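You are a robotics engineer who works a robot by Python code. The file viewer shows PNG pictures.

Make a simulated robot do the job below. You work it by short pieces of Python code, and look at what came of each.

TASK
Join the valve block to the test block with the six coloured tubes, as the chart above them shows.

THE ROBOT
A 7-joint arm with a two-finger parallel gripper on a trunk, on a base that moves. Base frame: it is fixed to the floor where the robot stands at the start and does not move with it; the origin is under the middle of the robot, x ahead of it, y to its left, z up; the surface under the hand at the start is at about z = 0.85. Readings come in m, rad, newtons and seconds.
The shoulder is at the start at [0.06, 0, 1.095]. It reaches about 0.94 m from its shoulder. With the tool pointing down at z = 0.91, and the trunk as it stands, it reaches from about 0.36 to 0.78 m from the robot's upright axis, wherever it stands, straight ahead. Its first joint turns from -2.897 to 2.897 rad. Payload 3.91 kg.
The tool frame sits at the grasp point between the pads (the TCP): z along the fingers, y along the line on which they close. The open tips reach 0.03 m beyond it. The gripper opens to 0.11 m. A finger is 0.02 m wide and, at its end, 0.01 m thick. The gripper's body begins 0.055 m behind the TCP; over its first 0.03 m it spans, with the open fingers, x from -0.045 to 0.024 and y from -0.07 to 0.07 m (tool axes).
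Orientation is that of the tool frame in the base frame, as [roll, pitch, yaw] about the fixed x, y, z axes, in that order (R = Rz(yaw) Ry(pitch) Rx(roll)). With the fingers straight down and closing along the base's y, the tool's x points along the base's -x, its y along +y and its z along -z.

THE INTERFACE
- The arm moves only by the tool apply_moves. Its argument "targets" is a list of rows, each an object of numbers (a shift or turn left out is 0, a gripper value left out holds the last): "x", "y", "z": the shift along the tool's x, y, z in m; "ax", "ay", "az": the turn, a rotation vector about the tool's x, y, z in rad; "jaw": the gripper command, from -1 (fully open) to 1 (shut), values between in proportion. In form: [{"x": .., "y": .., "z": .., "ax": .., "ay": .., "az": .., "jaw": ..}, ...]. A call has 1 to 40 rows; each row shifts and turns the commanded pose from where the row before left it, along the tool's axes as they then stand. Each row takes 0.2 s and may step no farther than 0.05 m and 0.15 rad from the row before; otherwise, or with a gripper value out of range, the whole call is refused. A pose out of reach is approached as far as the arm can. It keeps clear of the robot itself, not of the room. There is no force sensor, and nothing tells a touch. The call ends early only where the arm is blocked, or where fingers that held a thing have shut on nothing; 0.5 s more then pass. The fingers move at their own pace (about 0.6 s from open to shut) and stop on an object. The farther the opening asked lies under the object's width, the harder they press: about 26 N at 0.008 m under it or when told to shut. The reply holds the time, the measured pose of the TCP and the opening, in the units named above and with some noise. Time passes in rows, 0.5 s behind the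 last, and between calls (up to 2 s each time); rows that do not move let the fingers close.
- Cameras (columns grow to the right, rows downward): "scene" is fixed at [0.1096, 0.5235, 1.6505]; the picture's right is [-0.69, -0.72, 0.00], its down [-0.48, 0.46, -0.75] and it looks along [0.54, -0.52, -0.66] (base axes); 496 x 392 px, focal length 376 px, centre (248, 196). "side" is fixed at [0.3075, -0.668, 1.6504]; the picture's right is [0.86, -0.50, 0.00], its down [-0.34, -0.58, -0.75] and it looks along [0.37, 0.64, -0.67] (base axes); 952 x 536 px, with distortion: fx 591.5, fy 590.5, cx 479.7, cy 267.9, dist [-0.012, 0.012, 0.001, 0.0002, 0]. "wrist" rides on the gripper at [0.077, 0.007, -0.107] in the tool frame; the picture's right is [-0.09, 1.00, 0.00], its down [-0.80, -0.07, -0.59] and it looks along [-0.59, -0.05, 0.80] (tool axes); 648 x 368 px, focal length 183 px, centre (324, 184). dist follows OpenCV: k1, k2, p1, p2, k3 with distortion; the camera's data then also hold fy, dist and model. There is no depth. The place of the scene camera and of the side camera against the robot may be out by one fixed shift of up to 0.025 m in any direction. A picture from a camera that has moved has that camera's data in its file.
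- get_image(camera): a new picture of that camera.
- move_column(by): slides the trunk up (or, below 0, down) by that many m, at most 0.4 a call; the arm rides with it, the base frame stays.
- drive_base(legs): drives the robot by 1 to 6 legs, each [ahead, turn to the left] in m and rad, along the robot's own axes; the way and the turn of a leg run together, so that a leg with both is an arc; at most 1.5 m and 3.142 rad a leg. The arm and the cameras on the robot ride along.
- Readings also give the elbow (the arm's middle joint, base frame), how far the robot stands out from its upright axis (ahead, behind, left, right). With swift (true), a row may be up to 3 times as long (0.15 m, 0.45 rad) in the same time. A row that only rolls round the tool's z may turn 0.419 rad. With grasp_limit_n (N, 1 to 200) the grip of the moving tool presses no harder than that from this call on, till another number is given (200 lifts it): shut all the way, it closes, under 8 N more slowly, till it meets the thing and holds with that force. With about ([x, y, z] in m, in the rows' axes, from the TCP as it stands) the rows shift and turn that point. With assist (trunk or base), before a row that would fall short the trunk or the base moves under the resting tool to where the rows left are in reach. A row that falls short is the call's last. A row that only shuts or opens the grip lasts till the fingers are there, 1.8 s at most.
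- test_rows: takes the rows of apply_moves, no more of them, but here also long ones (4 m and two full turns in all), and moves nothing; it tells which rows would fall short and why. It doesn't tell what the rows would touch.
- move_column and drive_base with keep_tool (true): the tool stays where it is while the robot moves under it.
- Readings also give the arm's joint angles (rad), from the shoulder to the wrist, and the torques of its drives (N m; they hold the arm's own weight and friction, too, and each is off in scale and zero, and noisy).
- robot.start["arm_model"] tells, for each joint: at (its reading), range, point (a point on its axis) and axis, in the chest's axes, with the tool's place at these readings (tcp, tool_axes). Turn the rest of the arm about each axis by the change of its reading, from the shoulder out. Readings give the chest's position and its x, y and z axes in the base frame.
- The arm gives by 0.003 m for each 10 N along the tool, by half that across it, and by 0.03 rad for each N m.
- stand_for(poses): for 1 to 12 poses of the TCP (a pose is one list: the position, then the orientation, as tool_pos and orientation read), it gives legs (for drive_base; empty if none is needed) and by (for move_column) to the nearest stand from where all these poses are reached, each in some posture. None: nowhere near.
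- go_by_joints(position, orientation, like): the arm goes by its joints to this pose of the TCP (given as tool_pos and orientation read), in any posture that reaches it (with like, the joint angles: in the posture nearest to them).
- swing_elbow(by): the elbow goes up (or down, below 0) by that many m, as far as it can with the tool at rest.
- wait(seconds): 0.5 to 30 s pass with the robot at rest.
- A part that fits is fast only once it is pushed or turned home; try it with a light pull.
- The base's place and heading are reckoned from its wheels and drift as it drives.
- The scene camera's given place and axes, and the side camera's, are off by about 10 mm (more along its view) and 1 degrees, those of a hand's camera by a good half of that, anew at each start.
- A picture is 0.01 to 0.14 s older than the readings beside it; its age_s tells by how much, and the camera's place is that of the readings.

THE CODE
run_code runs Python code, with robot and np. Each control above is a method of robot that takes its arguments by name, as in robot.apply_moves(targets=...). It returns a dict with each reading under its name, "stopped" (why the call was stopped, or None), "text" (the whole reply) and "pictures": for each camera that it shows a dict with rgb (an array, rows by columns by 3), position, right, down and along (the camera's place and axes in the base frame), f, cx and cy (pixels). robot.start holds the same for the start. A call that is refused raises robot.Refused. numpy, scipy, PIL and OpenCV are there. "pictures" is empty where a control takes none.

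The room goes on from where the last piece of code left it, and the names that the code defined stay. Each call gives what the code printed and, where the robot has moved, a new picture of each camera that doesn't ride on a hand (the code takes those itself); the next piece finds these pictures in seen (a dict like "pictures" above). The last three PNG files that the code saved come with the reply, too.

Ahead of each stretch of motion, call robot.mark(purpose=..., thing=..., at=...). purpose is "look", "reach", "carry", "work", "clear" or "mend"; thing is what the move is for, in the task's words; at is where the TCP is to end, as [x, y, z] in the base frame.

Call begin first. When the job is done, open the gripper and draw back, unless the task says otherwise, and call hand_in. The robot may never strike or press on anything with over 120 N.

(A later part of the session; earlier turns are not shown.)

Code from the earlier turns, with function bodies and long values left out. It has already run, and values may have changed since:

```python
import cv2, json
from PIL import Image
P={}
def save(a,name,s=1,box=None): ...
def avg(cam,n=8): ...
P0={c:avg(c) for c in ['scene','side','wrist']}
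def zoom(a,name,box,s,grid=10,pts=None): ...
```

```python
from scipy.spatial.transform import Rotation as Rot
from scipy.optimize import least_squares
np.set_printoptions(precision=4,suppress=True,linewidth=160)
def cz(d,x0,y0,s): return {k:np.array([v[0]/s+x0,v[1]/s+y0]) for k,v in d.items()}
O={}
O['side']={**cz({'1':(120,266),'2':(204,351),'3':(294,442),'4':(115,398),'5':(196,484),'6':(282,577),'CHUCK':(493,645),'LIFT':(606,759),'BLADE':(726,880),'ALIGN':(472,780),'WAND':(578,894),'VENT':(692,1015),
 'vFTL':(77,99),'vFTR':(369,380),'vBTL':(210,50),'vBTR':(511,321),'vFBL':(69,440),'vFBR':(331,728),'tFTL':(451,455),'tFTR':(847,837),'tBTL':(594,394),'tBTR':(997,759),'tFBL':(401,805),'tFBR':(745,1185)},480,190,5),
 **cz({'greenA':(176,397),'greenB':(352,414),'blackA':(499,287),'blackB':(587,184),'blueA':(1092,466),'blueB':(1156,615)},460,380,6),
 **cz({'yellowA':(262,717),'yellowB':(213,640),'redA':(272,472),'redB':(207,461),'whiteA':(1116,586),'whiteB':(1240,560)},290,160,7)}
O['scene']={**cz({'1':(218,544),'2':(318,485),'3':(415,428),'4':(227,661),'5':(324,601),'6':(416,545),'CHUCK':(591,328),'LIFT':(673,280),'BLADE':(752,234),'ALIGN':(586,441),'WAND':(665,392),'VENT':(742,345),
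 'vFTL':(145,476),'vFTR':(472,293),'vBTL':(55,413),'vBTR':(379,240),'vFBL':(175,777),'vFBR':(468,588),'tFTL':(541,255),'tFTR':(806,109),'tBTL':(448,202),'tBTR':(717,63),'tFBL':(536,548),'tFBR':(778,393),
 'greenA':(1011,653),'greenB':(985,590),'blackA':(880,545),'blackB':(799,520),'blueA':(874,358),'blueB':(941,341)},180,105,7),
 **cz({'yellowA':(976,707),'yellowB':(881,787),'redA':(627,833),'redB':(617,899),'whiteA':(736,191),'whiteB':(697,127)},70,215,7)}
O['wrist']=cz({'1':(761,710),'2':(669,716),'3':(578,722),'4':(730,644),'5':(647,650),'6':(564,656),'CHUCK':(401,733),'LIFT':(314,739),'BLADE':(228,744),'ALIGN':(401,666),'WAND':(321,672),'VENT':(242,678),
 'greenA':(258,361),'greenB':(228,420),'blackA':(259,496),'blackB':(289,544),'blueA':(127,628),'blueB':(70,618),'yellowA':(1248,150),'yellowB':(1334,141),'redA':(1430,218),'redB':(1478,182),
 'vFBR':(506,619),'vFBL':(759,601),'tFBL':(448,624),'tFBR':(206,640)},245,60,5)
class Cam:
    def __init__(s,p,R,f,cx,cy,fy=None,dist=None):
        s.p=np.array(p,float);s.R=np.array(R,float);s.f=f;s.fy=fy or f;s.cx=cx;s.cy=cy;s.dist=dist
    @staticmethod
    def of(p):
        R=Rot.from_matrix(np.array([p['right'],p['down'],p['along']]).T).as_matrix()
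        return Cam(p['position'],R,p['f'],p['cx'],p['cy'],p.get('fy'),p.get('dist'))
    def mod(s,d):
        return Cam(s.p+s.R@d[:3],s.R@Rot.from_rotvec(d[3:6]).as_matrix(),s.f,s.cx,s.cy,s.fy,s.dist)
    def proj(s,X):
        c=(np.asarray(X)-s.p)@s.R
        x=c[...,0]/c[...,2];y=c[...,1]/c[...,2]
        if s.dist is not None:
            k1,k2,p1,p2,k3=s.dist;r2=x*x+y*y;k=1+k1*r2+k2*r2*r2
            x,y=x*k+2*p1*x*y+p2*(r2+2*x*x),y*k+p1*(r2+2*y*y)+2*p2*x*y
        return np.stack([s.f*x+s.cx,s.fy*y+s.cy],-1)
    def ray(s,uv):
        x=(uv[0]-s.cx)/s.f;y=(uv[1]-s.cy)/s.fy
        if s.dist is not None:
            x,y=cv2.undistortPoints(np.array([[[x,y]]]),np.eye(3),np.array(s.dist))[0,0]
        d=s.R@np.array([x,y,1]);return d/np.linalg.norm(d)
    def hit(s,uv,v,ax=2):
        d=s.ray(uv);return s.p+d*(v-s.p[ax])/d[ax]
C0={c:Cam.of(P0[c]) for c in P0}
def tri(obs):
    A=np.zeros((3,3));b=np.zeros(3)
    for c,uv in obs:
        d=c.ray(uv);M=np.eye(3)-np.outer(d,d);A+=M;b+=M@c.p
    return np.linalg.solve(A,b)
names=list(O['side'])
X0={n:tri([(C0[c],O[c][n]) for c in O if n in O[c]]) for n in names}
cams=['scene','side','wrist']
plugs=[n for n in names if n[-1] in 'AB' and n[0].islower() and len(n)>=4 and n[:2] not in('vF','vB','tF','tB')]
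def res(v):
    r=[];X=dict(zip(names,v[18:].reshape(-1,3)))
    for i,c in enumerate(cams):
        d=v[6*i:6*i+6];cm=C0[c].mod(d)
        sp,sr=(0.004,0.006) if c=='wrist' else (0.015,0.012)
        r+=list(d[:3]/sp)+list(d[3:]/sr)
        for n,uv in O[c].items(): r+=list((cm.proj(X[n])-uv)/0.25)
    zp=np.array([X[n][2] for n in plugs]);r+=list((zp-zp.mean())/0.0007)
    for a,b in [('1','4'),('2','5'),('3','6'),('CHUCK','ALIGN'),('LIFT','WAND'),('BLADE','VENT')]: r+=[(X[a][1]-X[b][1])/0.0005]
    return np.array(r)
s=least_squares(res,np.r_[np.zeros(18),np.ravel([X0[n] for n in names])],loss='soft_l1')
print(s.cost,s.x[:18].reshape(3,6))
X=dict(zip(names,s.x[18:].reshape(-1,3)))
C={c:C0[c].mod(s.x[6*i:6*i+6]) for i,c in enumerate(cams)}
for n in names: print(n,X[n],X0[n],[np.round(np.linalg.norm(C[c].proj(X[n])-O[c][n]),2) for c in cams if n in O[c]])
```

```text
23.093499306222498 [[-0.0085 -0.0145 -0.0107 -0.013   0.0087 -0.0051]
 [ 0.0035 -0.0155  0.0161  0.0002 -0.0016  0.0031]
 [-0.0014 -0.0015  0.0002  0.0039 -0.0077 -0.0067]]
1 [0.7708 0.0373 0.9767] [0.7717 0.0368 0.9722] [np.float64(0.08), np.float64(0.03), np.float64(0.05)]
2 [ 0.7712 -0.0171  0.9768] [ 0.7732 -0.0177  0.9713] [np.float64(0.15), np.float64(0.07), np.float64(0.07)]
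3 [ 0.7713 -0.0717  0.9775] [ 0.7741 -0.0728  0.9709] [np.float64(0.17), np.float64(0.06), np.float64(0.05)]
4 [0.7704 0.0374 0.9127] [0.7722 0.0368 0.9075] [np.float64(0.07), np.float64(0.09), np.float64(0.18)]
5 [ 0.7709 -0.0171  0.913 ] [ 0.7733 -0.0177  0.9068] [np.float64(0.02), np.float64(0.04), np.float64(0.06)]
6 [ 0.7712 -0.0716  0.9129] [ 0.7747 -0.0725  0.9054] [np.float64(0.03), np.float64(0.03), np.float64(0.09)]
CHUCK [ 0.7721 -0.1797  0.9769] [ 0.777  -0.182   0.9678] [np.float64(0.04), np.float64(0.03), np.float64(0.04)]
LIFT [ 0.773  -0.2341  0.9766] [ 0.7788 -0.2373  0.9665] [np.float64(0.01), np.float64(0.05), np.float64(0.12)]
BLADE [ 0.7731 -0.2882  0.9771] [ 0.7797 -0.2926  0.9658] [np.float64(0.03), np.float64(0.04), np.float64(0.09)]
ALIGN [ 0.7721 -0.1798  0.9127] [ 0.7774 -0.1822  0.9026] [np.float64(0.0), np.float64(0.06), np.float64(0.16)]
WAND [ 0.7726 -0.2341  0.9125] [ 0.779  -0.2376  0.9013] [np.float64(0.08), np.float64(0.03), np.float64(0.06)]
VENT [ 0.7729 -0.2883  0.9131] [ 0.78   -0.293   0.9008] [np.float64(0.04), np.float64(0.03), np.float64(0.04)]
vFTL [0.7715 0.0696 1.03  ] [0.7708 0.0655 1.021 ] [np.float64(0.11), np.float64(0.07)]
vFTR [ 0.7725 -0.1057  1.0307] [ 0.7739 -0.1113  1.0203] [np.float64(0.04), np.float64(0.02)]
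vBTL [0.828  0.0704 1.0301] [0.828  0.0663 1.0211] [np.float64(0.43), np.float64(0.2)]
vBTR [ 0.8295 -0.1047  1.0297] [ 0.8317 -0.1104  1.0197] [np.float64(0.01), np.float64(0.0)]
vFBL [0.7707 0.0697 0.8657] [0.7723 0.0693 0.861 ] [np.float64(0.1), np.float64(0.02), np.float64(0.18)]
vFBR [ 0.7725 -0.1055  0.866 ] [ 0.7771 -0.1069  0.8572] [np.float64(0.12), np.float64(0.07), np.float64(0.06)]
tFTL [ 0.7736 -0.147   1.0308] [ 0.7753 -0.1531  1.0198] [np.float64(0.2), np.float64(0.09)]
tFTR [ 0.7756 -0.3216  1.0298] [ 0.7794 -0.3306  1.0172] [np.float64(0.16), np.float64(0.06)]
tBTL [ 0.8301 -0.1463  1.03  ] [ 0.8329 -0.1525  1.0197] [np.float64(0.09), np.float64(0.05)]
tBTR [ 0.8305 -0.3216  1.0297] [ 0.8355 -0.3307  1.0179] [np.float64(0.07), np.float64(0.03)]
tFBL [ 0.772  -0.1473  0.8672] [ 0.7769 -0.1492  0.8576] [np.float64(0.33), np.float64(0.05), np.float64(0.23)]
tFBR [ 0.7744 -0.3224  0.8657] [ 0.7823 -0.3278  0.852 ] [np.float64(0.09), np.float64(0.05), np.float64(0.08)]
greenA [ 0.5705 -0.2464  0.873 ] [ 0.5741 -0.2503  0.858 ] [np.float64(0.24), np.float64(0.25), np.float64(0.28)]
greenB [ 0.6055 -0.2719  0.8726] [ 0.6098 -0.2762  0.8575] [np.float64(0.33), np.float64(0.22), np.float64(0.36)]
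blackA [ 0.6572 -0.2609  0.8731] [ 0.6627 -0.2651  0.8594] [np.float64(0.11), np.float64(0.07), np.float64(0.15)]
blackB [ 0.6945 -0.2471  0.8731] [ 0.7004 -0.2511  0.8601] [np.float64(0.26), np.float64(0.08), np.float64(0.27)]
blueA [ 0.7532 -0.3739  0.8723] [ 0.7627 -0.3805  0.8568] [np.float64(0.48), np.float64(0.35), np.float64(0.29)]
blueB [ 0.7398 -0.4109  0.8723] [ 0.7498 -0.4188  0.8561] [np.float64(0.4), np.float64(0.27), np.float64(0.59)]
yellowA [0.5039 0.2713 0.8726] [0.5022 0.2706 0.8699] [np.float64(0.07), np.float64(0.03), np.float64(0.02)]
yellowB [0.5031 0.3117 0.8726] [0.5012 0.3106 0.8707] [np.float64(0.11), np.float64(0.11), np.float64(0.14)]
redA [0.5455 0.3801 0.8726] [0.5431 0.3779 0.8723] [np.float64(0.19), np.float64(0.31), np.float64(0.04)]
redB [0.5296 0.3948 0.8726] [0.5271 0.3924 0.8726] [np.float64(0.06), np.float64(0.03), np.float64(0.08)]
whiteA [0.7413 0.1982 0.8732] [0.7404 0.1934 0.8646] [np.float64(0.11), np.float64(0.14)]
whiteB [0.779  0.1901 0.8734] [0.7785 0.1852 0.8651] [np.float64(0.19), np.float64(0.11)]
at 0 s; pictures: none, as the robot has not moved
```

```python
zt=0.866
tips={**cz({'greenA':(181,510),'greenB':(349,526),'blackA':(597,349),'blackB':(684,241),'blueA':(1203,446),'blueB':(1272,595)},460,380,6)}
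tips2=cz({'yellowA':(1056,743),'yellowB':(961,826),'redA':(684,903),'redB':(681,963),'whiteA':(802,168),'whiteB':(758,100)},70,215,7)
DIR={}
for cam,T in [('side',tips),('scene',tips2)]:
  for n,uv in T.items():
    t=C[cam].hit(uv,0.8728);c=C[cam].hit(O[cam][n],0.8728);d=t-c;DIR[n]=np.arctan2(d[1],d[0]);print(n,X[n],np.linalg.norm(d),np.degrees(DIR[n]))
pl=[(1000,482),(780,530),(560,573),(430,573),(300,603),(180,622),(90,670),(57,720),(75,785),(130,815),(260,820),(480,762),(700,702),(810,696),(1062,632)]
w=np.array([C['side'].hit((p[0]/6+460,p[1]/6+380),zt+.002) for p in pl]);print('len',np.linalg.norm(np.diff(w,axis=0),axis=1).sum())
print('tray',[C['side'].hit(np.array(p)/2,zt+0.025) for p in [(703,543),(857,488),(936,583),(776,655)]])
print('table',[C['side'].hit(np.array(p)/2,zt) for p in [(452,281),(875,1068),(1468,978),(985,478),(850,345)]])
print('board L',tri([(C['scene'],(128/3,650/3)),(C['wrist'],(1213/2,475/2))]),tri([(C['scene'],(128/3,650/3)),(C['side'],(808/2,156/2))]),tri([(C['scene'],(328/3,990/3)),(C['wrist'],(1082/2,266/2))]))
print('board R',tri([(C['scene'],(1006/3,218/3)),(C['side'],(1632/2,859/2))]),C['scene'].hit((1072/3,460/3),zt))
print('chart',tri([(C['scene'],(501/3,147/3)),(C['side'],(1062/2,38/2))]),tri([(C['scene'],(873/3,33/3)),(C['side'],(1523/2,281/2))]),tri([(C['scene'],(546/3,471/3)),(C['side'],(1043/2,372/2))]))
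print('base',tri([(C['scene'],(1330/3,868/3)),(C['side'],(340/2,1010/2))]),[C['side'].hit(np.array(p)/2,z) for p in [(265,645),(340,1010),(370,1030),(545,1008)] for z in (0.05,0.3)])
def Rtool(yaw,tilt,roll=0):
    # plug axis horizontal at heading yaw; fingers lean forward by tilt
    R0=np.array([[-1,0,0],[0,1,0],[0,0,-1.]])
    return Rot.from_euler('z',yaw).as_matrix()@Rot.from_euler('x',roll).as_matrix()@Rot.from_euler('y',-tilt).as_matrix()@R0
TILT=np.radians(30)
poses=[]
for n in DIR:
    R=Rtool(DIR[n],TILT);p=X[n]-[0,0,0.012]-R@np.array([-0.004,0,0.026])
    poses.append(list(p)+list(Rot.from_matrix(R).as_euler('xyz')))
    print(n,robot.stand_for(poses=[poses[-1]])['text'])
print(robot.stand_for(poses=poses))
```

```text
greenA [ 0.5705 -0.2464  0.873 ] 0.030449277812282027 -118.70149530802186
greenB [ 0.6055 -0.2719  0.8726] 0.030007027783397422 -124.42808687981478
blackA [ 0.6572 -0.2609  0.8731] 0.029075499242017952 -68.13060303672493
blackB [ 0.6945 -0.2471  0.8731] 0.028818529467777382 -67.09149883287932
blueA [ 0.7532 -0.3739  0.8723] 0.028569520326286506 -19.57204985996556
blueB [ 0.7398 -0.4109  0.8723] 0.028767711296920195 -20.35399239738043
yellowA [0.5039 0.2713 0.8726] 0.03008739390955098 -159.0078948321286
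yellowB [0.5031 0.3117 0.8726] 0.030014325610789035 -159.94468453547583
redA [0.5455 0.3801 0.8726] 0.03170303070596946 179.63972311213612
redB [0.5296 0.3948 0.8726] 0.03082316682593242 -174.92285528047566
whiteA [0.7413 0.1982 0.8732] 0.027313687575357796 -107.3420045791341
whiteB [0.779  0.1901 0.8734] 0.027028002468872044 -100.2376043747583
len 0.49627377089433694
tray [array([0.5306, 0.2006, 0.891 ]), array([0.6951, 0.1999, 0.891 ]), array([0.6961, 0.0392, 0.891 ]), array([0.5324, 0.0314, 0.891 ])]
table [array([0.439, 0.886, 0.866]), array([ 0.4465, -0.3201,  0.866 ]), array([ 0.8345, -0.4743,  0.866 ]), array([0.831 , 0.1742, 0.866 ]), array([0.8227, 0.4777, 0.866 ])]
board L [0.7809 0.4561 1.123 ] [0.7815 0.456  1.1242] [0.6326 0.4564 0.8706]
board R [ 0.7886 -0.5294  1.1236] [ 0.6407 -0.5334  0.866 ]
chart [0.8355 0.0819 1.3469] [ 0.8389 -0.3322  1.3455] [0.834  0.0813 1.0537]
base [ 0.1592 -0.1434  0.9301] [array([-0.0409,  1.2886,  0.05  ]), array([0.0157, 0.9858, 0.3   ]), array([-0.0364,  0.4755,  0.05  ]), array([0.0195, 0.2997, 0.3   ]), array([-0.0052,  0.4239,  0.05  ]), array([0.0459, 0.2561, 0.3   ]), array([0.2138, 0.3325, 0.05  ]), array([0.2307, 0.179 , 0.3   ])]
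greenA legs: []
by: 0.0
greenB legs: [[0.075, 0.0]]
by: 0.0
blackA legs: []
by: 0.0
blackB legs: [[0.075, 0.0]]
by: 0.0
blueA legs: [[0.0, -0.785], [0.1061, 0.0], [0.0, 0.785]]
by: 0.0
blueB legs: [[0.0, -0.785], [0.1061, 0.0], [0.0, 0.785]]
by: 0.0
yellowA legs: [[0.075, 0.0]]
by: 0.0
yellowB legs: [[0.0, 0.785], [0.1061, 0.0], [0.0, -0.785]]
by: 0.0
redA legs: [[0.0, 1.107], [0.1677, 0.0], [0.0, -1.107]]
by: 0.0
redB legs: [[0.0, 0.464], [0.1677, 0.0], [0.0, -0.464]]
by: 0.0
whiteA legs: [[0.225, 0.0]]
by: 0.0
whiteB legs: [[0.0, 0.321], [0.2372, 0.0], [0.0, -0.321]]
by: 0.0
{'stopped': None, 'text': 'legs: [[0.0, 0.321], [0.2372, 0.0], [0.0, -0.321]]\nby: 0.0', 'legs': [[0.0, 0.321], [0.2372, 0.0], [0.0, -0.321]], 'by': 0.0, 'pictures': {}}
at 0 s; pictures: scene, side
```

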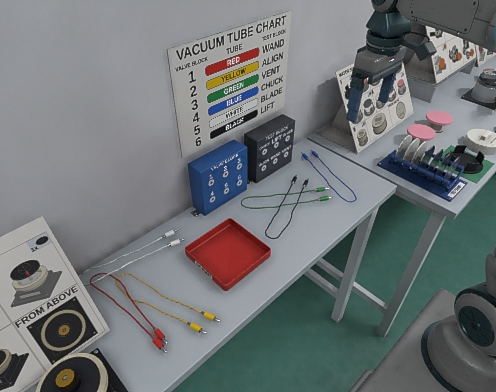

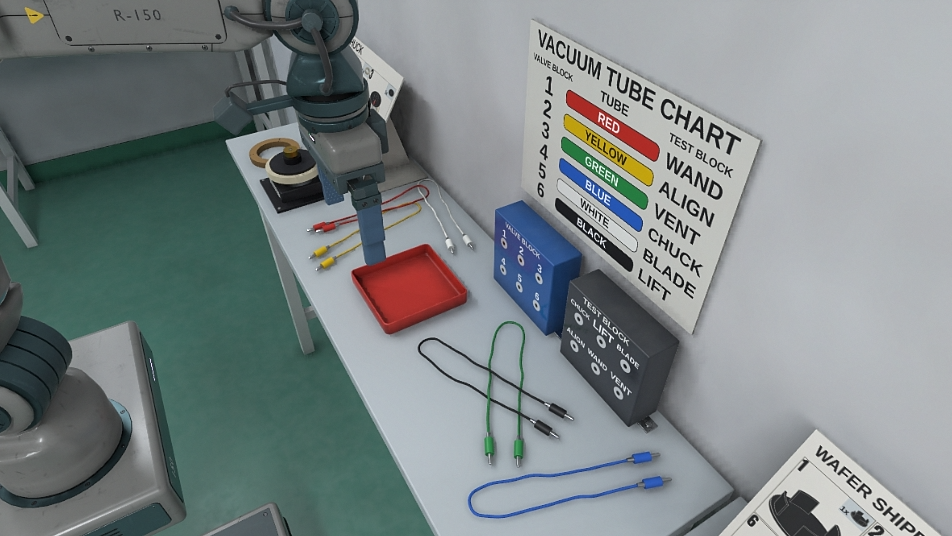

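```python
AM=robot.start['arm_model'];Q0=np.array(AM['at']);RNG=np.array(AM['range']);AP=np.array(AM['point']);AX=np.array(AM['axis']);AX/=np.linalg.norm(AX,axis=1)[:,None]
TA=Rot.from_matrix(np.array(AM['tool_axes']).T).as_matrix()
def fk(q,chest=np.array([0,0,1.095]),pts=False):
    R=np.eye(3);t=np.zeros(3);P_=[]
    for i in range(7):
        P_.append(R@AP[i]+t+chest)
        Ri=Rot.from_rotvec(AX[i]*(q[i]-Q0[i])).as_matrix()
        t=t+R@(AP[i]-Ri@AP[i]);R=R@Ri
    if pts: return np.array(P_)
    return R@np.array(AM['tcp'])+t+chest,R@TA
def ik(p,R,q0,chest,w=0.003):
    def f(q):
        a,B=fk(q,chest);return np.r_[a-p,0.3*Rot.from_matrix(B@R.T).as_rotvec(),w*(q-q0)]
    s=least_squares(f,np.clip(q0,RNG[:,0]+.011,RNG[:,1]-.011),bounds=(RNG[:,0]+.01,RNG[:,1]-.01))
    return s.x,np.linalg.norm(s.fun[:6])
for bx in [0.12,0.16,0.2]:
    ch=np.array([bx,0,1.095]);print(bx)
    for n in list(DIR)+['1','4','6','3','VENT','BLADE']:
        yaw=DIR.get(n,0)
        if n[:3] in('red','yel'): yaw%=2*np.pi
        R=Rtool(yaw,TILT);p=X[n]*[1.008,1.01,1]-[0 if n in DIR else 0.04,0,0.012]-R@np.array([0,0,0.028])
        h=np.arctan2(p[1],p[0]-bx-.06);q=np.array([-h,0.9,0,1.0,0,1.2,h-yaw])
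        q,e=ik(p,R,q,ch);print('  ',n,np.round(q,2),round(e,4))
```

```text
0.12
   greenA [-0.04  0.78 -0.45  1.94 -0.35  0.61  2.07] 0.0001
   greenB [ 0.08  0.84 -0.36  1.74 -0.35  0.76  2.1 ] 0.0001
   blackA [-0.13  0.81 -0.6   1.97  0.03  0.13  0.92] 0.0001
   blackB [-0.14  0.85 -0.58  1.86 -0.03  0.21  1.  ] 0.0001
   blueA [ 0.76  0.91  0.2   1.53  0.01  0.21 -0.35] 0.0001
   blueB [ 0.83  0.94  0.23  1.47  0.03  0.25 -0.41] 0.0001
   yellowA [-0.58  0.83  0.06  1.7   0.1   1.13 -2.94] 0.0
   yellowB [-0.63  0.87  0.08  1.6   0.12  1.17 -2.87] 0.0
   redA [-0.57  0.99  0.16  1.34  0.21  1.24 -2.56] 0.0
   redB [-0.63  1.    0.15  1.32  0.19  1.26 -2.59] 0.0
   whiteA [-0.56  1.15 -0.18  0.99 -0.21  1.38  2.41] 0.0
   whiteB [-0.53  1.22 -0.2   0.84 -0.23  1.41  2.26] 0.0
   1 [-0.17  0.45 -0.1   2.04 -0.02  0.13  0.11] 0.0001
   4 [-0.16  0.58 -0.09  2.06  0.02 -0.02  0.08] 0.0001
   6 [ 0.3   0.6   0.16  2.04 -0.03 -0.01 -0.16] 0.0001
   3 [ 0.31  0.46  0.18  2.02  0.04  0.15 -0.21] 0.0001
   VENT [ 0.88  0.78  0.42  1.74  0.07  0.24 -0.7 ] 0.0001
   BLADE [ 0.85  0.65  0.37  1.72  0.18  0.37 -0.76] 0.0001
0.16
   greenA [-0.1   0.75 -0.54  2.07 -0.32  0.51  2.03] 0.0001
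   greenB [ 0.06  0.79 -0.41  1.88 -0.36  0.67  2.1 ] 0.0001
   blackA [-0.14  0.76 -0.62  2.1   0.1   0.04  0.83] 0.0001
   blackB [-0.17  0.8  -0.61  2.    0.04  0.12  0.92] 0.0001
   blueA [ 0.85  0.86  0.25  1.66 -0.    0.15 -0.38] 0.0001
   blueB [ 0.92  0.88  0.28  1.61  0.01  0.19 -0.45] 0.0001
   yellowA [-0.61  0.77  0.08  1.82  0.12  1.05 -2.91] 0.0
   yellowB [-0.66  0.82  0.09  1.72  0.14  1.1  -2.84] 0.0
   redA [-0.6   0.93  0.17  1.48  0.23  1.15 -2.54] 0.0
   redB [-0.66  0.94  0.16  1.46  0.21  1.17 -2.57] 0.0
   whiteA [-0.6   1.05 -0.17  1.21 -0.22  1.28  2.46] 0.0
   whiteB [-0.58  1.1  -0.2   1.1  -0.24  1.28  2.32] 0.0
   1 [-0.21  0.38 -0.13  2.17 -0.01  0.08  0.11] 0.0001
   4 [-0.18  0.53 -0.1   2.19  0.03 -0.09  0.07] 0.0001
   6 [ 0.34  0.54  0.19  2.17 -0.05 -0.08 -0.15] 0.0001
   3 [ 0.38  0.39  0.24  2.15  0.03  0.09 -0.22] 0.0001
   VENT [ 0.99  0.73  0.48  1.86  0.04  0.19 -0.73] 0.0001
   BLADE [ 0.96  0.59  0.44  1.84  0.2   0.33 -0.82] 0.0001
0.2
   greenA [-0.17  0.74 -0.65  2.2  -0.24  0.41  1.94] 0.0001
   greenB [ 0.01  0.76 -0.49  2.02 -0.35  0.57  2.08] 0.0001
   blackA [-0.12  0.72 -0.62  2.22  0.16 -0.05  0.72] 0.0001
   blackB [-0.17  0.76 -0.63  2.13  0.11  0.03  0.82] 0.0001
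   blueA [ 0.94  0.81  0.3   1.79 -0.03  0.09 -0.41] 0.0001
   blueB [ 1.02  0.84  0.33  1.73 -0.01  0.13 -0.49] 0.0001
   yellowA [-0.65  0.73  0.09  1.93  0.14  0.98 -2.88] 0.0001
   yellowB [-0.7   0.77  0.11  1.84  0.17  1.02 -2.82] 0.0
   redA [-0.63  0.87  0.19  1.62  0.25  1.06 -2.53] 0.0
   redB [-0.69  0.88  0.18  1.59  0.24  1.09 -2.55] 0.0
   whiteA [-0.64  0.97 -0.17  1.39 -0.22  1.19  2.52] 0.0
   whiteB [-0.63  1.01 -0.2   1.3  -0.25  1.19  2.38] 0.0
   1 [-0.26  0.31 -0.18  2.3   0.    0.02  0.11] 0.0001
   4 [-0.2   0.47 -0.11  2.32  0.05 -0.16  0.06] 0.0001
   6 [ 0.38  0.48  0.21  2.3  -0.09 -0.15 -0.13] 0.0001
   3 [ 0.48  0.33  0.32  2.28  0.01  0.04 -0.21] 0.0001
   VENT [ 1.11  0.7   0.55  1.98  0.02  0.14 -0.76] 0.0001
   BLADE [ 1.09  0.55  0.53  1.96  0.21  0.29 -0.88] 0.0001
at 0 s; pictures: none, as the robot has not moved
```

```python
for bx,bz in [(0.14,0.975),(0.14,0.92)]:
    ch=np.array([bx,0,bz]);print(bx,bz)
    for n in list(DIR)+['1','4','6','3','VENT','BLADE']:
      for up in ([0,0.1] if n[:5]=='white' or n[:3]=='red' else [0]):
        yaw=DIR.get(n,0)
        if n[:3] in('red','yel'): yaw%=2*np.pi
        R=Rtool(yaw,TILT);p=X[n]*[1.008,1.01,1]-[0 if n in DIR else 0.04,0,0.012-up]-R@np.array([0,0,0.028])
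        h=np.arctan2(p[1],p[0]-bx-.06);q=np.array([-h,0.7,0,1.6,0,0.7,h-yaw])
        q,e=ik(p,R,q,ch);print('  ',n,up,np.round(q,2),round(e,4))
print(robot.test_rows(targets=[{'z':0.1}]))
```

```text
0.14 0.975
   greenA 0 [ 0.13  0.45 -0.25  1.98 -0.54  0.88  2.11] 0.0001
   greenB 0 [ 0.16  0.56 -0.26  1.79 -0.45  0.97  2.07] 0.0
   blackA 0 [-0.1   0.49 -0.57  2.01 -0.35  0.37  1.14] 0.0001
   blackB 0 [-0.09  0.54 -0.5   1.91 -0.35  0.43  1.16] 0.0001
   blueA 0 [ 0.77  0.68  0.19  1.57  0.1   0.4  -0.4 ] 0.0
   blueB 0 [ 0.85  0.71  0.2   1.52  0.11  0.44 -0.46] 0.0
   yellowA 0 [-0.61  0.58  0.06  1.74  0.12  1.33 -2.9 ] 0.0
   yellowB 0 [-0.65  0.63  0.08  1.64  0.14  1.36 -2.83] 0.0
   redA 0 [-0.59  0.77  0.16  1.39  0.23  1.4  -2.5 ] 0.0
   redA 0.1 [-0.6   0.66  0.14  1.27  0.26  1.6  -2.45] 0.0001
   redB 0 [-0.65  0.78  0.15  1.37  0.22  1.42 -2.53] 0.0
   redB 0.1 [-0.66  0.68  0.14  1.25  0.24  1.63 -2.48] 0.0001
   whiteA 0 [-0.58  0.93 -0.18  1.08 -0.23  1.51  2.38] 0.0001
   whiteA 0.1 [-0.57  0.85 -0.18  0.93 -0.25  1.72  2.31] 0.0001
   whiteB 0 [-0.56  1.   -0.21  0.94 -0.25  1.52  2.22] 0.0001
   whiteB 0.1 [-0.55  0.94 -0.21  0.77 -0.27  1.73  2.14] 0.0002
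   1 0 [-0.12  0.21 -0.04  1.98 -0.09  0.43  0.16] 0.0
   4 0 [-0.17  0.31 -0.09  2.06 -0.07  0.25  0.15] 0.0001
   6 0 [ 0.31  0.32  0.16  2.04  0.12  0.27 -0.28] 0.0001
   3 0 [ 0.23  0.22  0.07  1.97  0.16  0.45 -0.29] 0.0
   VENT 0 [ 0.85  0.52  0.32  1.74  0.28  0.48 -0.82] 0.0001
   BLADE 0 [ 0.77  0.43  0.22  1.66  0.32  0.64 -0.81] 0.0
0.14 0.92
   greenA 0 [ 0.21  0.35 -0.15  1.93 -0.56  1.02  2.06] 0.0001
   greenB 0 [ 0.21  0.48 -0.2   1.74 -0.47  1.1   2.04] 0.0
   blackA 0 [ 0.1   0.35 -0.31  1.96 -0.54  0.54  1.24] 0.0001
   blackB 0 [ 0.04  0.41 -0.33  1.86 -0.48  0.58  1.21] 0.0001
   blueA 0 [ 0.75  0.6   0.15  1.52  0.13  0.52 -0.4 ] 0.0
   blueB 0 [ 0.82  0.63  0.17  1.47  0.14  0.56 -0.46] 0.0
   yellowA 0 [-0.61  0.5   0.05  1.69  0.12  1.46 -2.89] 0.0
   yellowB 0 [-0.66  0.56  0.07  1.59  0.15  1.48 -2.82] 0.0
   redA 0 [-0.6   0.71  0.15  1.34  0.25  1.51 -2.47] 0.0
   redA 0.1 [-0.61  0.63  0.14  1.17  0.27  1.73 -2.41] 0.0001
   redB 0 [-0.65  0.72  0.14  1.31  0.23  1.53 -2.51] 0.0001
   redB 0.1 [-0.66  0.65  0.13  1.15  0.25  1.76 -2.45] 0.0001
   whiteA 0 [-0.58  0.88 -0.18  1.01 -0.24  1.62  2.34] 0.0001
   whiteA 0.1 [-0.56  0.85 -0.18  0.79 -0.26  1.86  2.26] 0.0002
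   whiteB 0 [-0.55  0.95 -0.21  0.87 -0.26  1.63  2.18] 0.0001
   whiteB 0.1 [-0.53  0.95 -0.22  0.58 -0.28  1.89  2.08] 0.0003
   1 0 [-0.1   0.15 -0.01  1.89 -0.08  0.58  0.14] 0.0
   4 0 [-0.13  0.22 -0.05  2.   -0.09  0.41  0.16] 0.0
   6 0 [ 0.24  0.23  0.08  1.98  0.16  0.42 -0.29] 0.0001
   3 0 [ 0.2   0.16  0.03  1.87  0.14  0.6  -0.27] 0.0
   VENT 0 [ 0.78  0.44  0.23  1.68  0.32  0.62 -0.81] 0.0001
   BLADE 0 [ 0.72  0.38  0.15  1.57  0.32  0.78 -0.77] 0.0
{'stopped': None, 'text': 'every row is in reach', 'every row is in reach': '', 'pictures': {}}
at 0 s; pictures: scene, side
```

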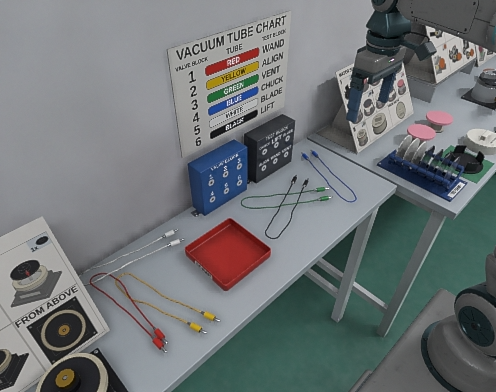

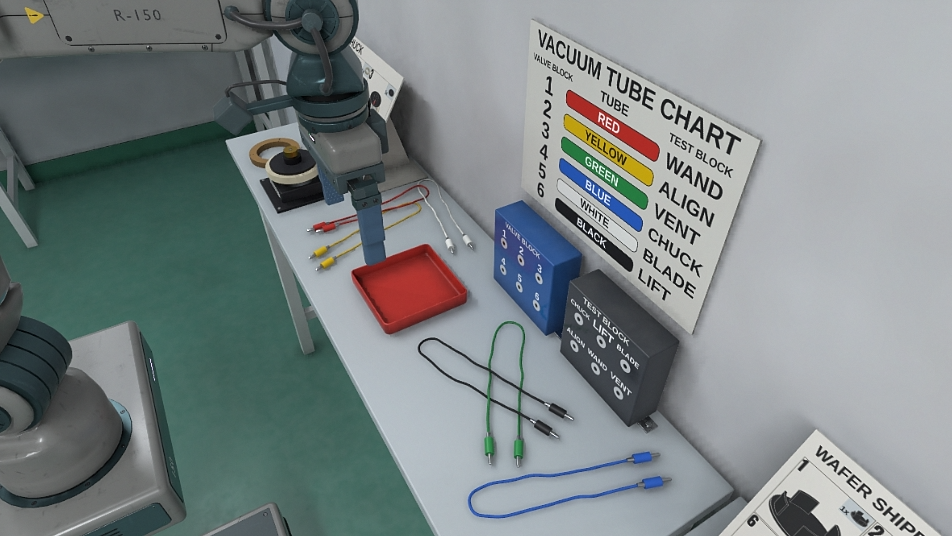

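```python
LOG=[]
def snap(r,tag,n=6,fixed=True):
    d={'tag':tag,'r':{k:v for k,v in r.items() if k!='pictures'},'wrist':avg('wrist',n)}
    if fixed:
        d['side']=avg('side',3);d['scene']=avg('scene',3)
    LOG.append(d);return d
robot.mark(purpose='reach',thing='black tube',at=[0.613,-0.15,1.164])
r=robot.drive_base(legs=[[0.15,0]]);print(r['text']);d=snap(r,'drive')
if not r['stopped']:
    r=robot.move_column(by=-0.12);print(r['text']);d=snap(r,'col')
for l in LOG: print({k:l['wrist'][k] for k in ['position','right','down','along']},l['side']['position'])
save(LOG[0]['wrist'],'a.png',2);save(d['wrist'],'b.png',2)
```

```text
t: 1.6
tool_pos: [0.6134, -0.1484, 1.2835]
orientation: [-3.141, 0.0, -3.138]
width: 0.1099
joint angles: [0.408, 0.106, 0.056, 1.515, -0.007, 1.518, -0.351]
joint torques: [0.85, -13.33, -0.13, -9.55, -0.04, 0.11, -0.09]
elbow: [0.2843, -0.0262, 1.4697]
trunk travel left (down, up): [-0.54, 0.07]
robot x, y, heading: [0.1478, -0.001, 0.003]
stands out: [0.513, 0.25, 0.258, 0.258]
chest position: [0.1488, -0.0008, 1.0957]
chest axes: [[1.0, 0.0039, -0.0005], [-0.0039, 1.0, 0.0], [0.0005, 0.0, 1.0]]
t: 3.6
tool_pos: [0.6121, -0.1489, 1.1649]
orientation: [-3.141, 0.0, -3.138]
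width: 0.1099
joint angles: [0.408, 0.108, 0.058, 1.511, -0.007, 1.522, -0.351]
joint torques: [0.77, -13.01, -0.14, -9.16, -0.04, -0.03, -0.11]
elbow: [0.2862, -0.0295, 1.3487]
trunk travel left (down, up): [-0.42, 0.19]
robot x, y, heading: [0.1479, -0.001, 0.003]
stands out: [0.513, 0.25, 0.258, 0.258]
chest position: [0.1481, -0.0005, 0.9752]
chest axes: [[1.0, 0.0037, 0.0], [-0.0037, 1.0, 0.0], [0.0, 0.0, 1.0]]
{'position': array([ 0.5361, -0.1417,  1.3899]), 'right': array([0.0856, 0.9963, 0.0001]), 'down': array([ 0.8008, -0.0689,  0.5949]), 'along': array([ 0.5927, -0.0508, -0.8038])} [ 0.3075 -0.668   1.6504]
{'position': array([ 0.5352, -0.1428,  1.2705]), 'right': array([ 0.0834,  0.9965, -0.0005]), 'down': array([ 0.8014, -0.0667,  0.5944]), 'along': array([ 0.5923, -0.0499, -0.8042])} [ 0.3075 -0.668   1.6504]
at 4 s; pictures: scene, side, a.png, b.png
```

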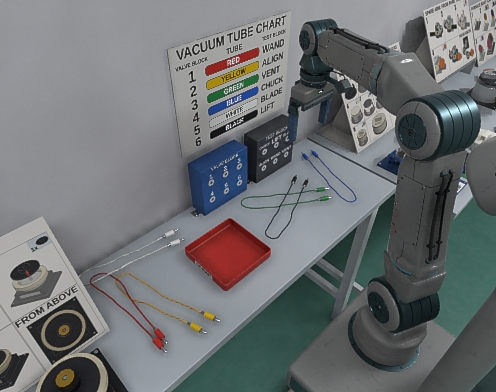

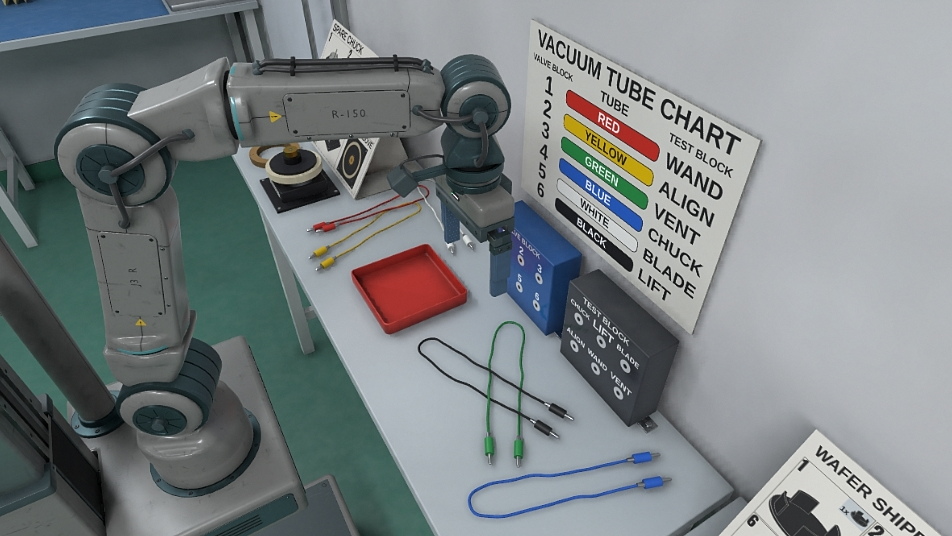

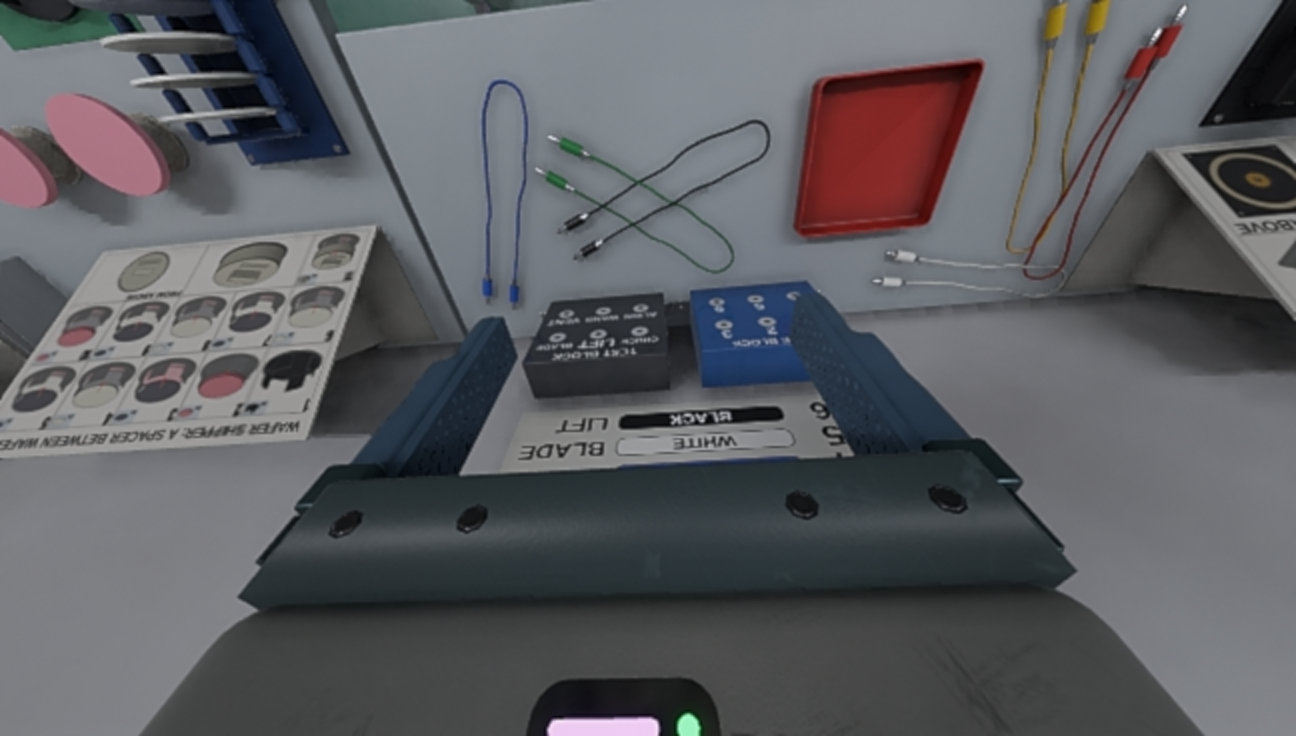

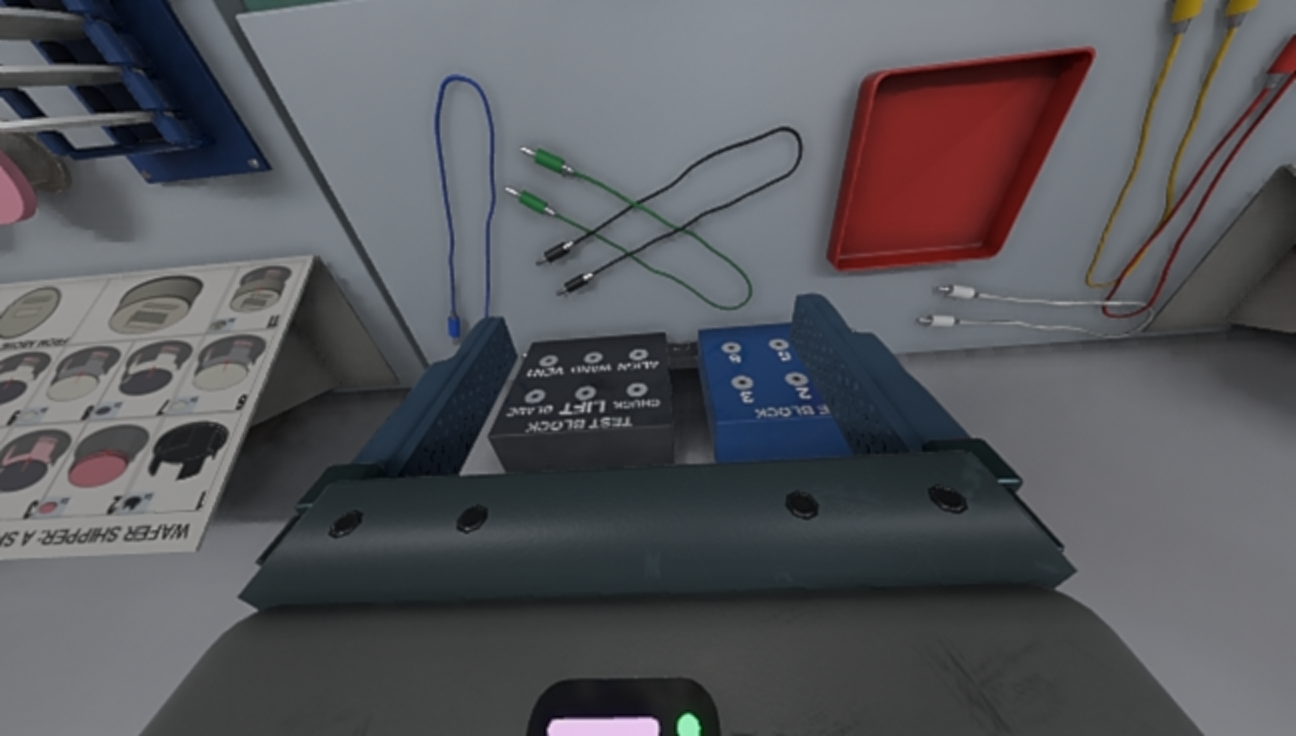

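```python
from scipy.ndimage import map_coordinates, gaussian_filter
PORTS=['1','2','3','4','5','6','CHUCK','LIFT','BLADE','ALIGN','WAND','VENT']
def samp(img,uv,order=1):
    return map_coordinates(img,[uv[...,1]-.5,uv[...,0]-.5],order=order,mode='nearest')
def find_port(rgb,cam,Xp,rng=0.008,res=0.00025):
    g=rgb.astype(np.float32).min(2)
    Rr=0.0122;n=int((Rr+rng)/res);a=np.arange(-n,n+1)*res
    Y,Z=np.meshgrid(a,a);W=np.stack([0*Y,Y,Z],-1)+Xp
    if ((Xp-cam.p)@cam.R)[2]<0.03: return None,0
    uv=cam.proj(W);c=cam.proj(Xp)
    if not(6<c[0]<rgb.shape[1]-6 and 6<c[1]<rgb.shape[0]-6): return None,0
    im=samp(g,uv,3).astype(np.float32)
    m=int(Rr/res);b=np.arange(-m,m+1)*res;rr=np.hypot(*np.meshgrid(b,b))
    T=gaussian_filter(((rr<0.0102)&(rr>0.004)).astype(np.float32),2.5);M=(rr<Rr).astype(np.float32)
    cc=cv2.matchTemplate(im,T,cv2.TM_CCOEFF_NORMED,mask=M);cc=np.nan_to_num(cc,posinf=0,neginf=0)
    i,j=np.unravel_index(cc.argmax(),cc.shape)
    if not(0<i<cc.shape[0]-1 and 0<j<cc.shape[1]-1): return None,0
    di=.5*(cc[i-1,j]-cc[i+1,j])/(cc[i-1,j]-2*cc[i,j]+cc[i+1,j]);dj=.5*(cc[i,j-1]-cc[i,j+1])/(cc[i,j-1]-2*cc[i,j]+cc[i,j+1])
    return cam.proj(Xp+np.array([0,(j+dj+m-n)*res,(i+di+m-n)*res])),float(cc[i,j])
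DW=s.x[12:18].copy()
def wc(d): return Cam.of(d['wrist']).mod(DW)
def det_ports(d,thr=0.8,rng=0.008):
    cam=wc(d);o={};sc={}
    for n in PORTS:
        uv,c=find_port(d['wrist']['rgb'],cam,X[n],rng)
        if uv is not None:
            sc[n]=round(c,2)
            if c>thr:o[n]=uv
    d.setdefault('obs',{}).update(o);print(d['tag'],sc,{n:np.round(o[n]-cam.proj(X[n]),1).tolist() for n in o})
for l in LOG: det_ports(l,0.7,0.012)
zoom(LOG[0]['wrist'],'a.png',(230,0,610,200),4,pts=[p-.5 for p in LOG[0]['obs'].values()]+[wc(LOG[0]).proj(X[n])-.5 for n in plugs])
zoom(LOG[1]['wrist'],'b.png',(210,50,510,230),5,pts=[p-.5 for p in LOG[1]['obs'].values()]+[wc(LOG[1]).proj(X[n])-.5 for n in plugs]);
```

```text
drive {'2': 0.9, '3': 0.88, '4': 0.41, '5': 0.87, '6': 0.74, 'CHUCK': 0.93, 'LIFT': 0.91, 'BLADE': 0.93, 'ALIGN': 0.79, 'WAND': 0.87, 'VENT': 0.77} {'2': [0.5, 1.1], '3': [0.7, 1.1], '5': [0.4, 1.0], '6': [0.6, 1.0], 'CHUCK': [0.6, 1.3], 'LIFT': [0.6, 1.1], 'BLADE': [0.6, 1.2], 'ALIGN': [0.5, 1.0], 'WAND': [0.5, 1.0], 'VENT': [0.5, 1.0]}
col {'1': 0.27, '2': 0.95, '3': 0.96, '4': 0.28, '5': 0.94, '6': 0.94, 'CHUCK': 0.96, 'LIFT': 0.96, 'BLADE': 0.96, 'ALIGN': 0.93, 'WAND': 0.95, 'VENT': 0.94} {'2': [0.1, 0.5], '3': [0.5, 0.4], '5': [0.0, 0.3], '6': [0.3, 0.4], 'CHUCK': [0.7, 0.8], 'LIFT': [0.8, 0.8], 'BLADE': [1.0, 0.8], 'ALIGN': [0.5, 0.6], 'WAND': [0.7, 0.6], 'VENT': [0.8, 0.6]}
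at 4 s; pictures: a.png, b.png
```

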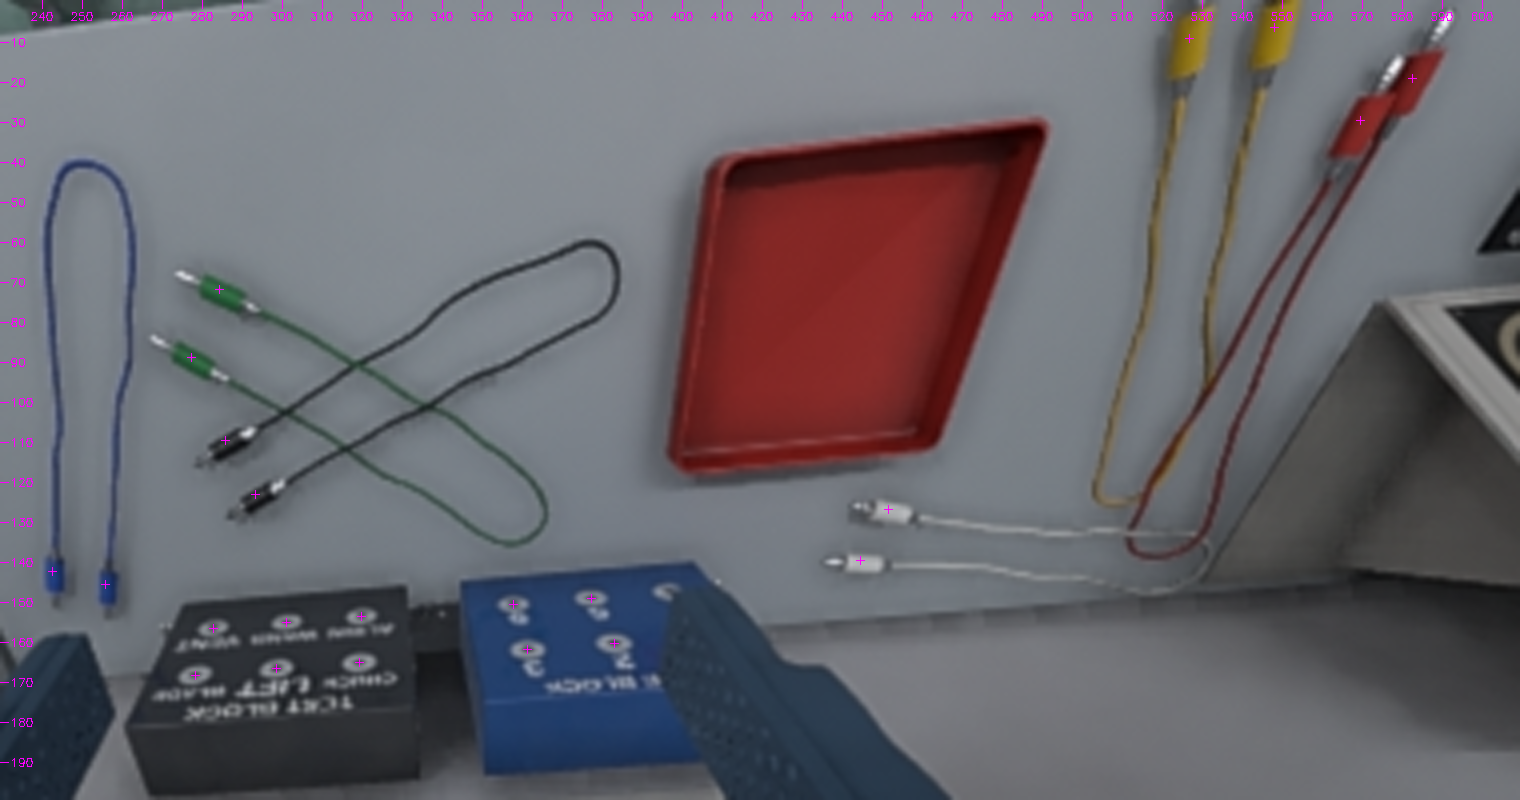

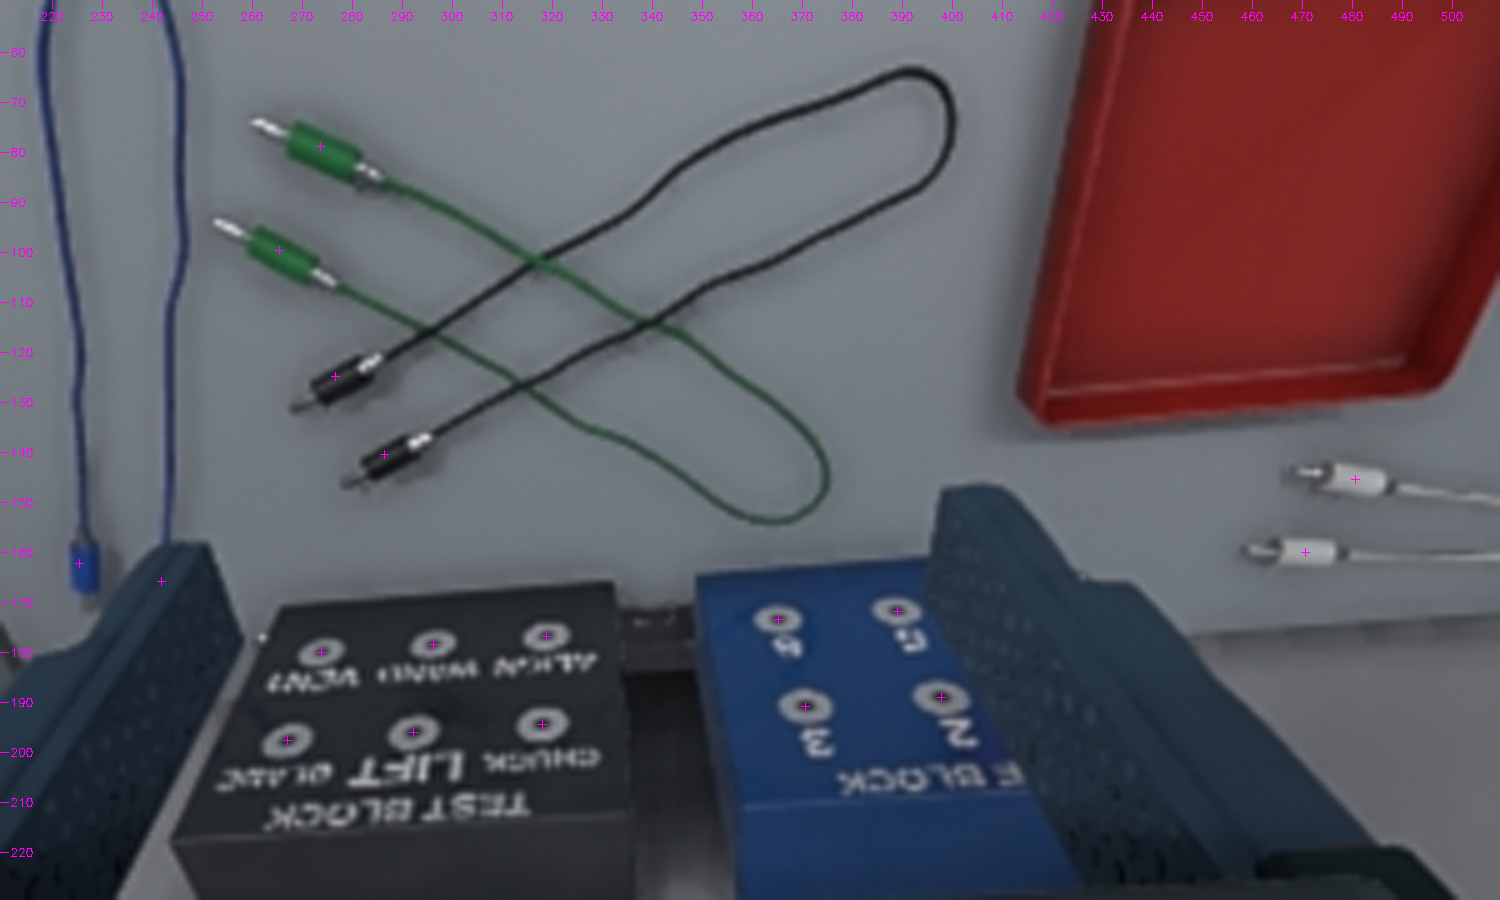

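```python
from scipy.interpolate import PchipInterpolator
G=np.array([0.0035,0,0.0263])
def rd(r): return np.array(r['tool_pos']),Rot.from_euler('xyz',r['orientation']).as_matrix()
def to_par(p,R,yaw_ref=0):
    y=R[:,1];yaw=np.arctan2(-y[0],y[1]);yaw+=2*np.pi*np.round((yaw_ref-yaw)/2/np.pi);roll=np.arcsin(y[2])
    z=(Rot.from_euler('z',yaw)*Rot.from_euler('x',roll)).inv().apply(R[:,2]);tilt=np.arctan2(z[0],-z[2])
    return np.r_[p+R@G,yaw,tilt,roll]
def from_par(v):
    R=Rtool(v[3],v[4],v[5]);return v[:3]-R@G,R
ST={'par':np.r_[to_par(*rd(r)),0.11]}
def W(p,yaw=None,tilt=None,roll=None,w=None):
    return [p[0],p[1],p[2],yaw,tilt,roll,w]
def plan(wps,v=0.035,om=0.13,minrows=2,ease=True):
    A=[ST['par'].copy()]
    for w in wps: A.append(np.array([A[-1][i] if w[i] is None else w[i] for i in range(7)],float))
    A=np.array(A)
    def cost(a,b):
        (p,R),(p2,R2)=from_par(a),from_par(b)
        return max(np.linalg.norm(p2-p)/v,Rot.from_matrix(R.T@R2).magnitude()/om,1e-6)
    t=np.r_[0,np.cumsum([cost(A[i],A[i+1]) for i in range(len(A)-1)])]
    f=PchipInterpolator(t,A);tt=np.linspace(0,t[-1],200);B=f(tt)
    sc=np.r_[0,np.cumsum([cost(B[i],B[i+1]) for i in range(199)])]
    n=max(minrows,1)
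    while True:
        k=np.arange(n)+.5;wt=np.minimum(1,np.minimum(k,n-k)/1.6) if ease else np.ones(n)
        if wt.sum()>=sc[-1]: break
        n+=1
    u=np.cumsum(wt)/wt.sum()*sc[-1]
    return f(np.interp(u,sc,tt))
def rows_of(path):
    rows=[];p,R=from_par(ST['par'])
    for a in path:
        p2,R2=from_par(a);dp=R.T@(p2-p);dr=Rot.from_matrix(R.T@R2).as_rotvec()
        rows.append(dict(x=float(dp[0]),y=float(dp[1]),z=float(dp[2]),ax=float(dr[0]),ay=float(dr[1]),az=float(dr[2]),jaw=float(np.clip(1-2*a[6]/0.11,-1,1))));p,R=p2,R2
    return rows
HIST=[]
def run(path,test=True,**kw):
    rows=rows_of(path)
    assert len(rows)<=40,len(rows)
    if test:
        t=robot.test_rows(targets=rows)['text']
        if 'every row is in reach' not in t: raise RuntimeError(t)
    r=robot.apply_moves(targets=rows,**kw)
    ST['par']=np.array(path[-1]);ST['r']=r
    m=to_par(*rd(r),ST['par'][3]);ST['meas']=m
    HIST.append((ST['par'].copy(),{k:v for k,v in r.items() if k!='pictures'}))
    print('t',r['t'],'rows',len(rows),'stop',r['stopped'],'G',m[:3],'err mm/mrad',np.round((m-ST['par'][:6])*1000,1),'w',r['width'],'\n   q',r['joint angles'],'tau',r['joint torques'],'chest',r['chest position'])
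    if r['stopped']: raise RuntimeError(r['text'])
    return r
def go(wps,test=True,kw={},**k): return run(plan(wps,**k),test,**kw)
def tcp(p,yaw,tilt=None,roll=0): return [round(float(x),4) for x in from_par(np.r_[p,yaw,TILT if tilt is None else tilt,roll])[0]]
robot.mark(purpose='reach',thing='black tube',at=tcp(X['blackB'],DIR['blackB']))
r=go([W([0.665,-0.195,1.02],np.radians(-25),np.radians(20),0,0.07)]);d=snap(r,'mid');det_ports(d,0.8,0.012)
print(r['pictures'].keys())
save(d['wrist'],'a.png',2)
```

```text
t 5.3 rows 6 stop None G [ 0.6664 -0.1947  1.0167] err mm/mrad [ 1.4  0.3 -3.3  0.6 -2.1  5.3] w 0.0702 
   q [0.403, 0.129, -0.002, 1.868, -0.009, 0.799, 0.04] tau [1.14, -13.8, -0.25, -9.83, 0.0, -0.52, -0.12] chest [0.1482, -0.0005, 0.9752]
mid {'1': 0.97, '2': 0.96, '3': 0.97, '4': 0.97, '5': 0.98, '6': 0.97, 'CHUCK': 0.32, 'LIFT': 0.96, 'BLADE': 0.96, 'ALIGN': 0.95, 'WAND': 0.97, 'VENT': 0.96} {'1': [4.3, -1.5], '2': [4.4, -1.8], '3': [4.6, -2.2], '4': [4.0, -1.3], '5': [4.0, -1.6], '6': [4.2, -1.7], 'LIFT': [4.1, -1.7], 'BLADE': [4.0, -1.9], 'ALIGN': [3.8, -1.5], 'WAND': [3.6, -1.5], 'VENT': [3.5, -1.7]}
dict_keys([])
at 5 s; pictures: scene, side, a.png
```

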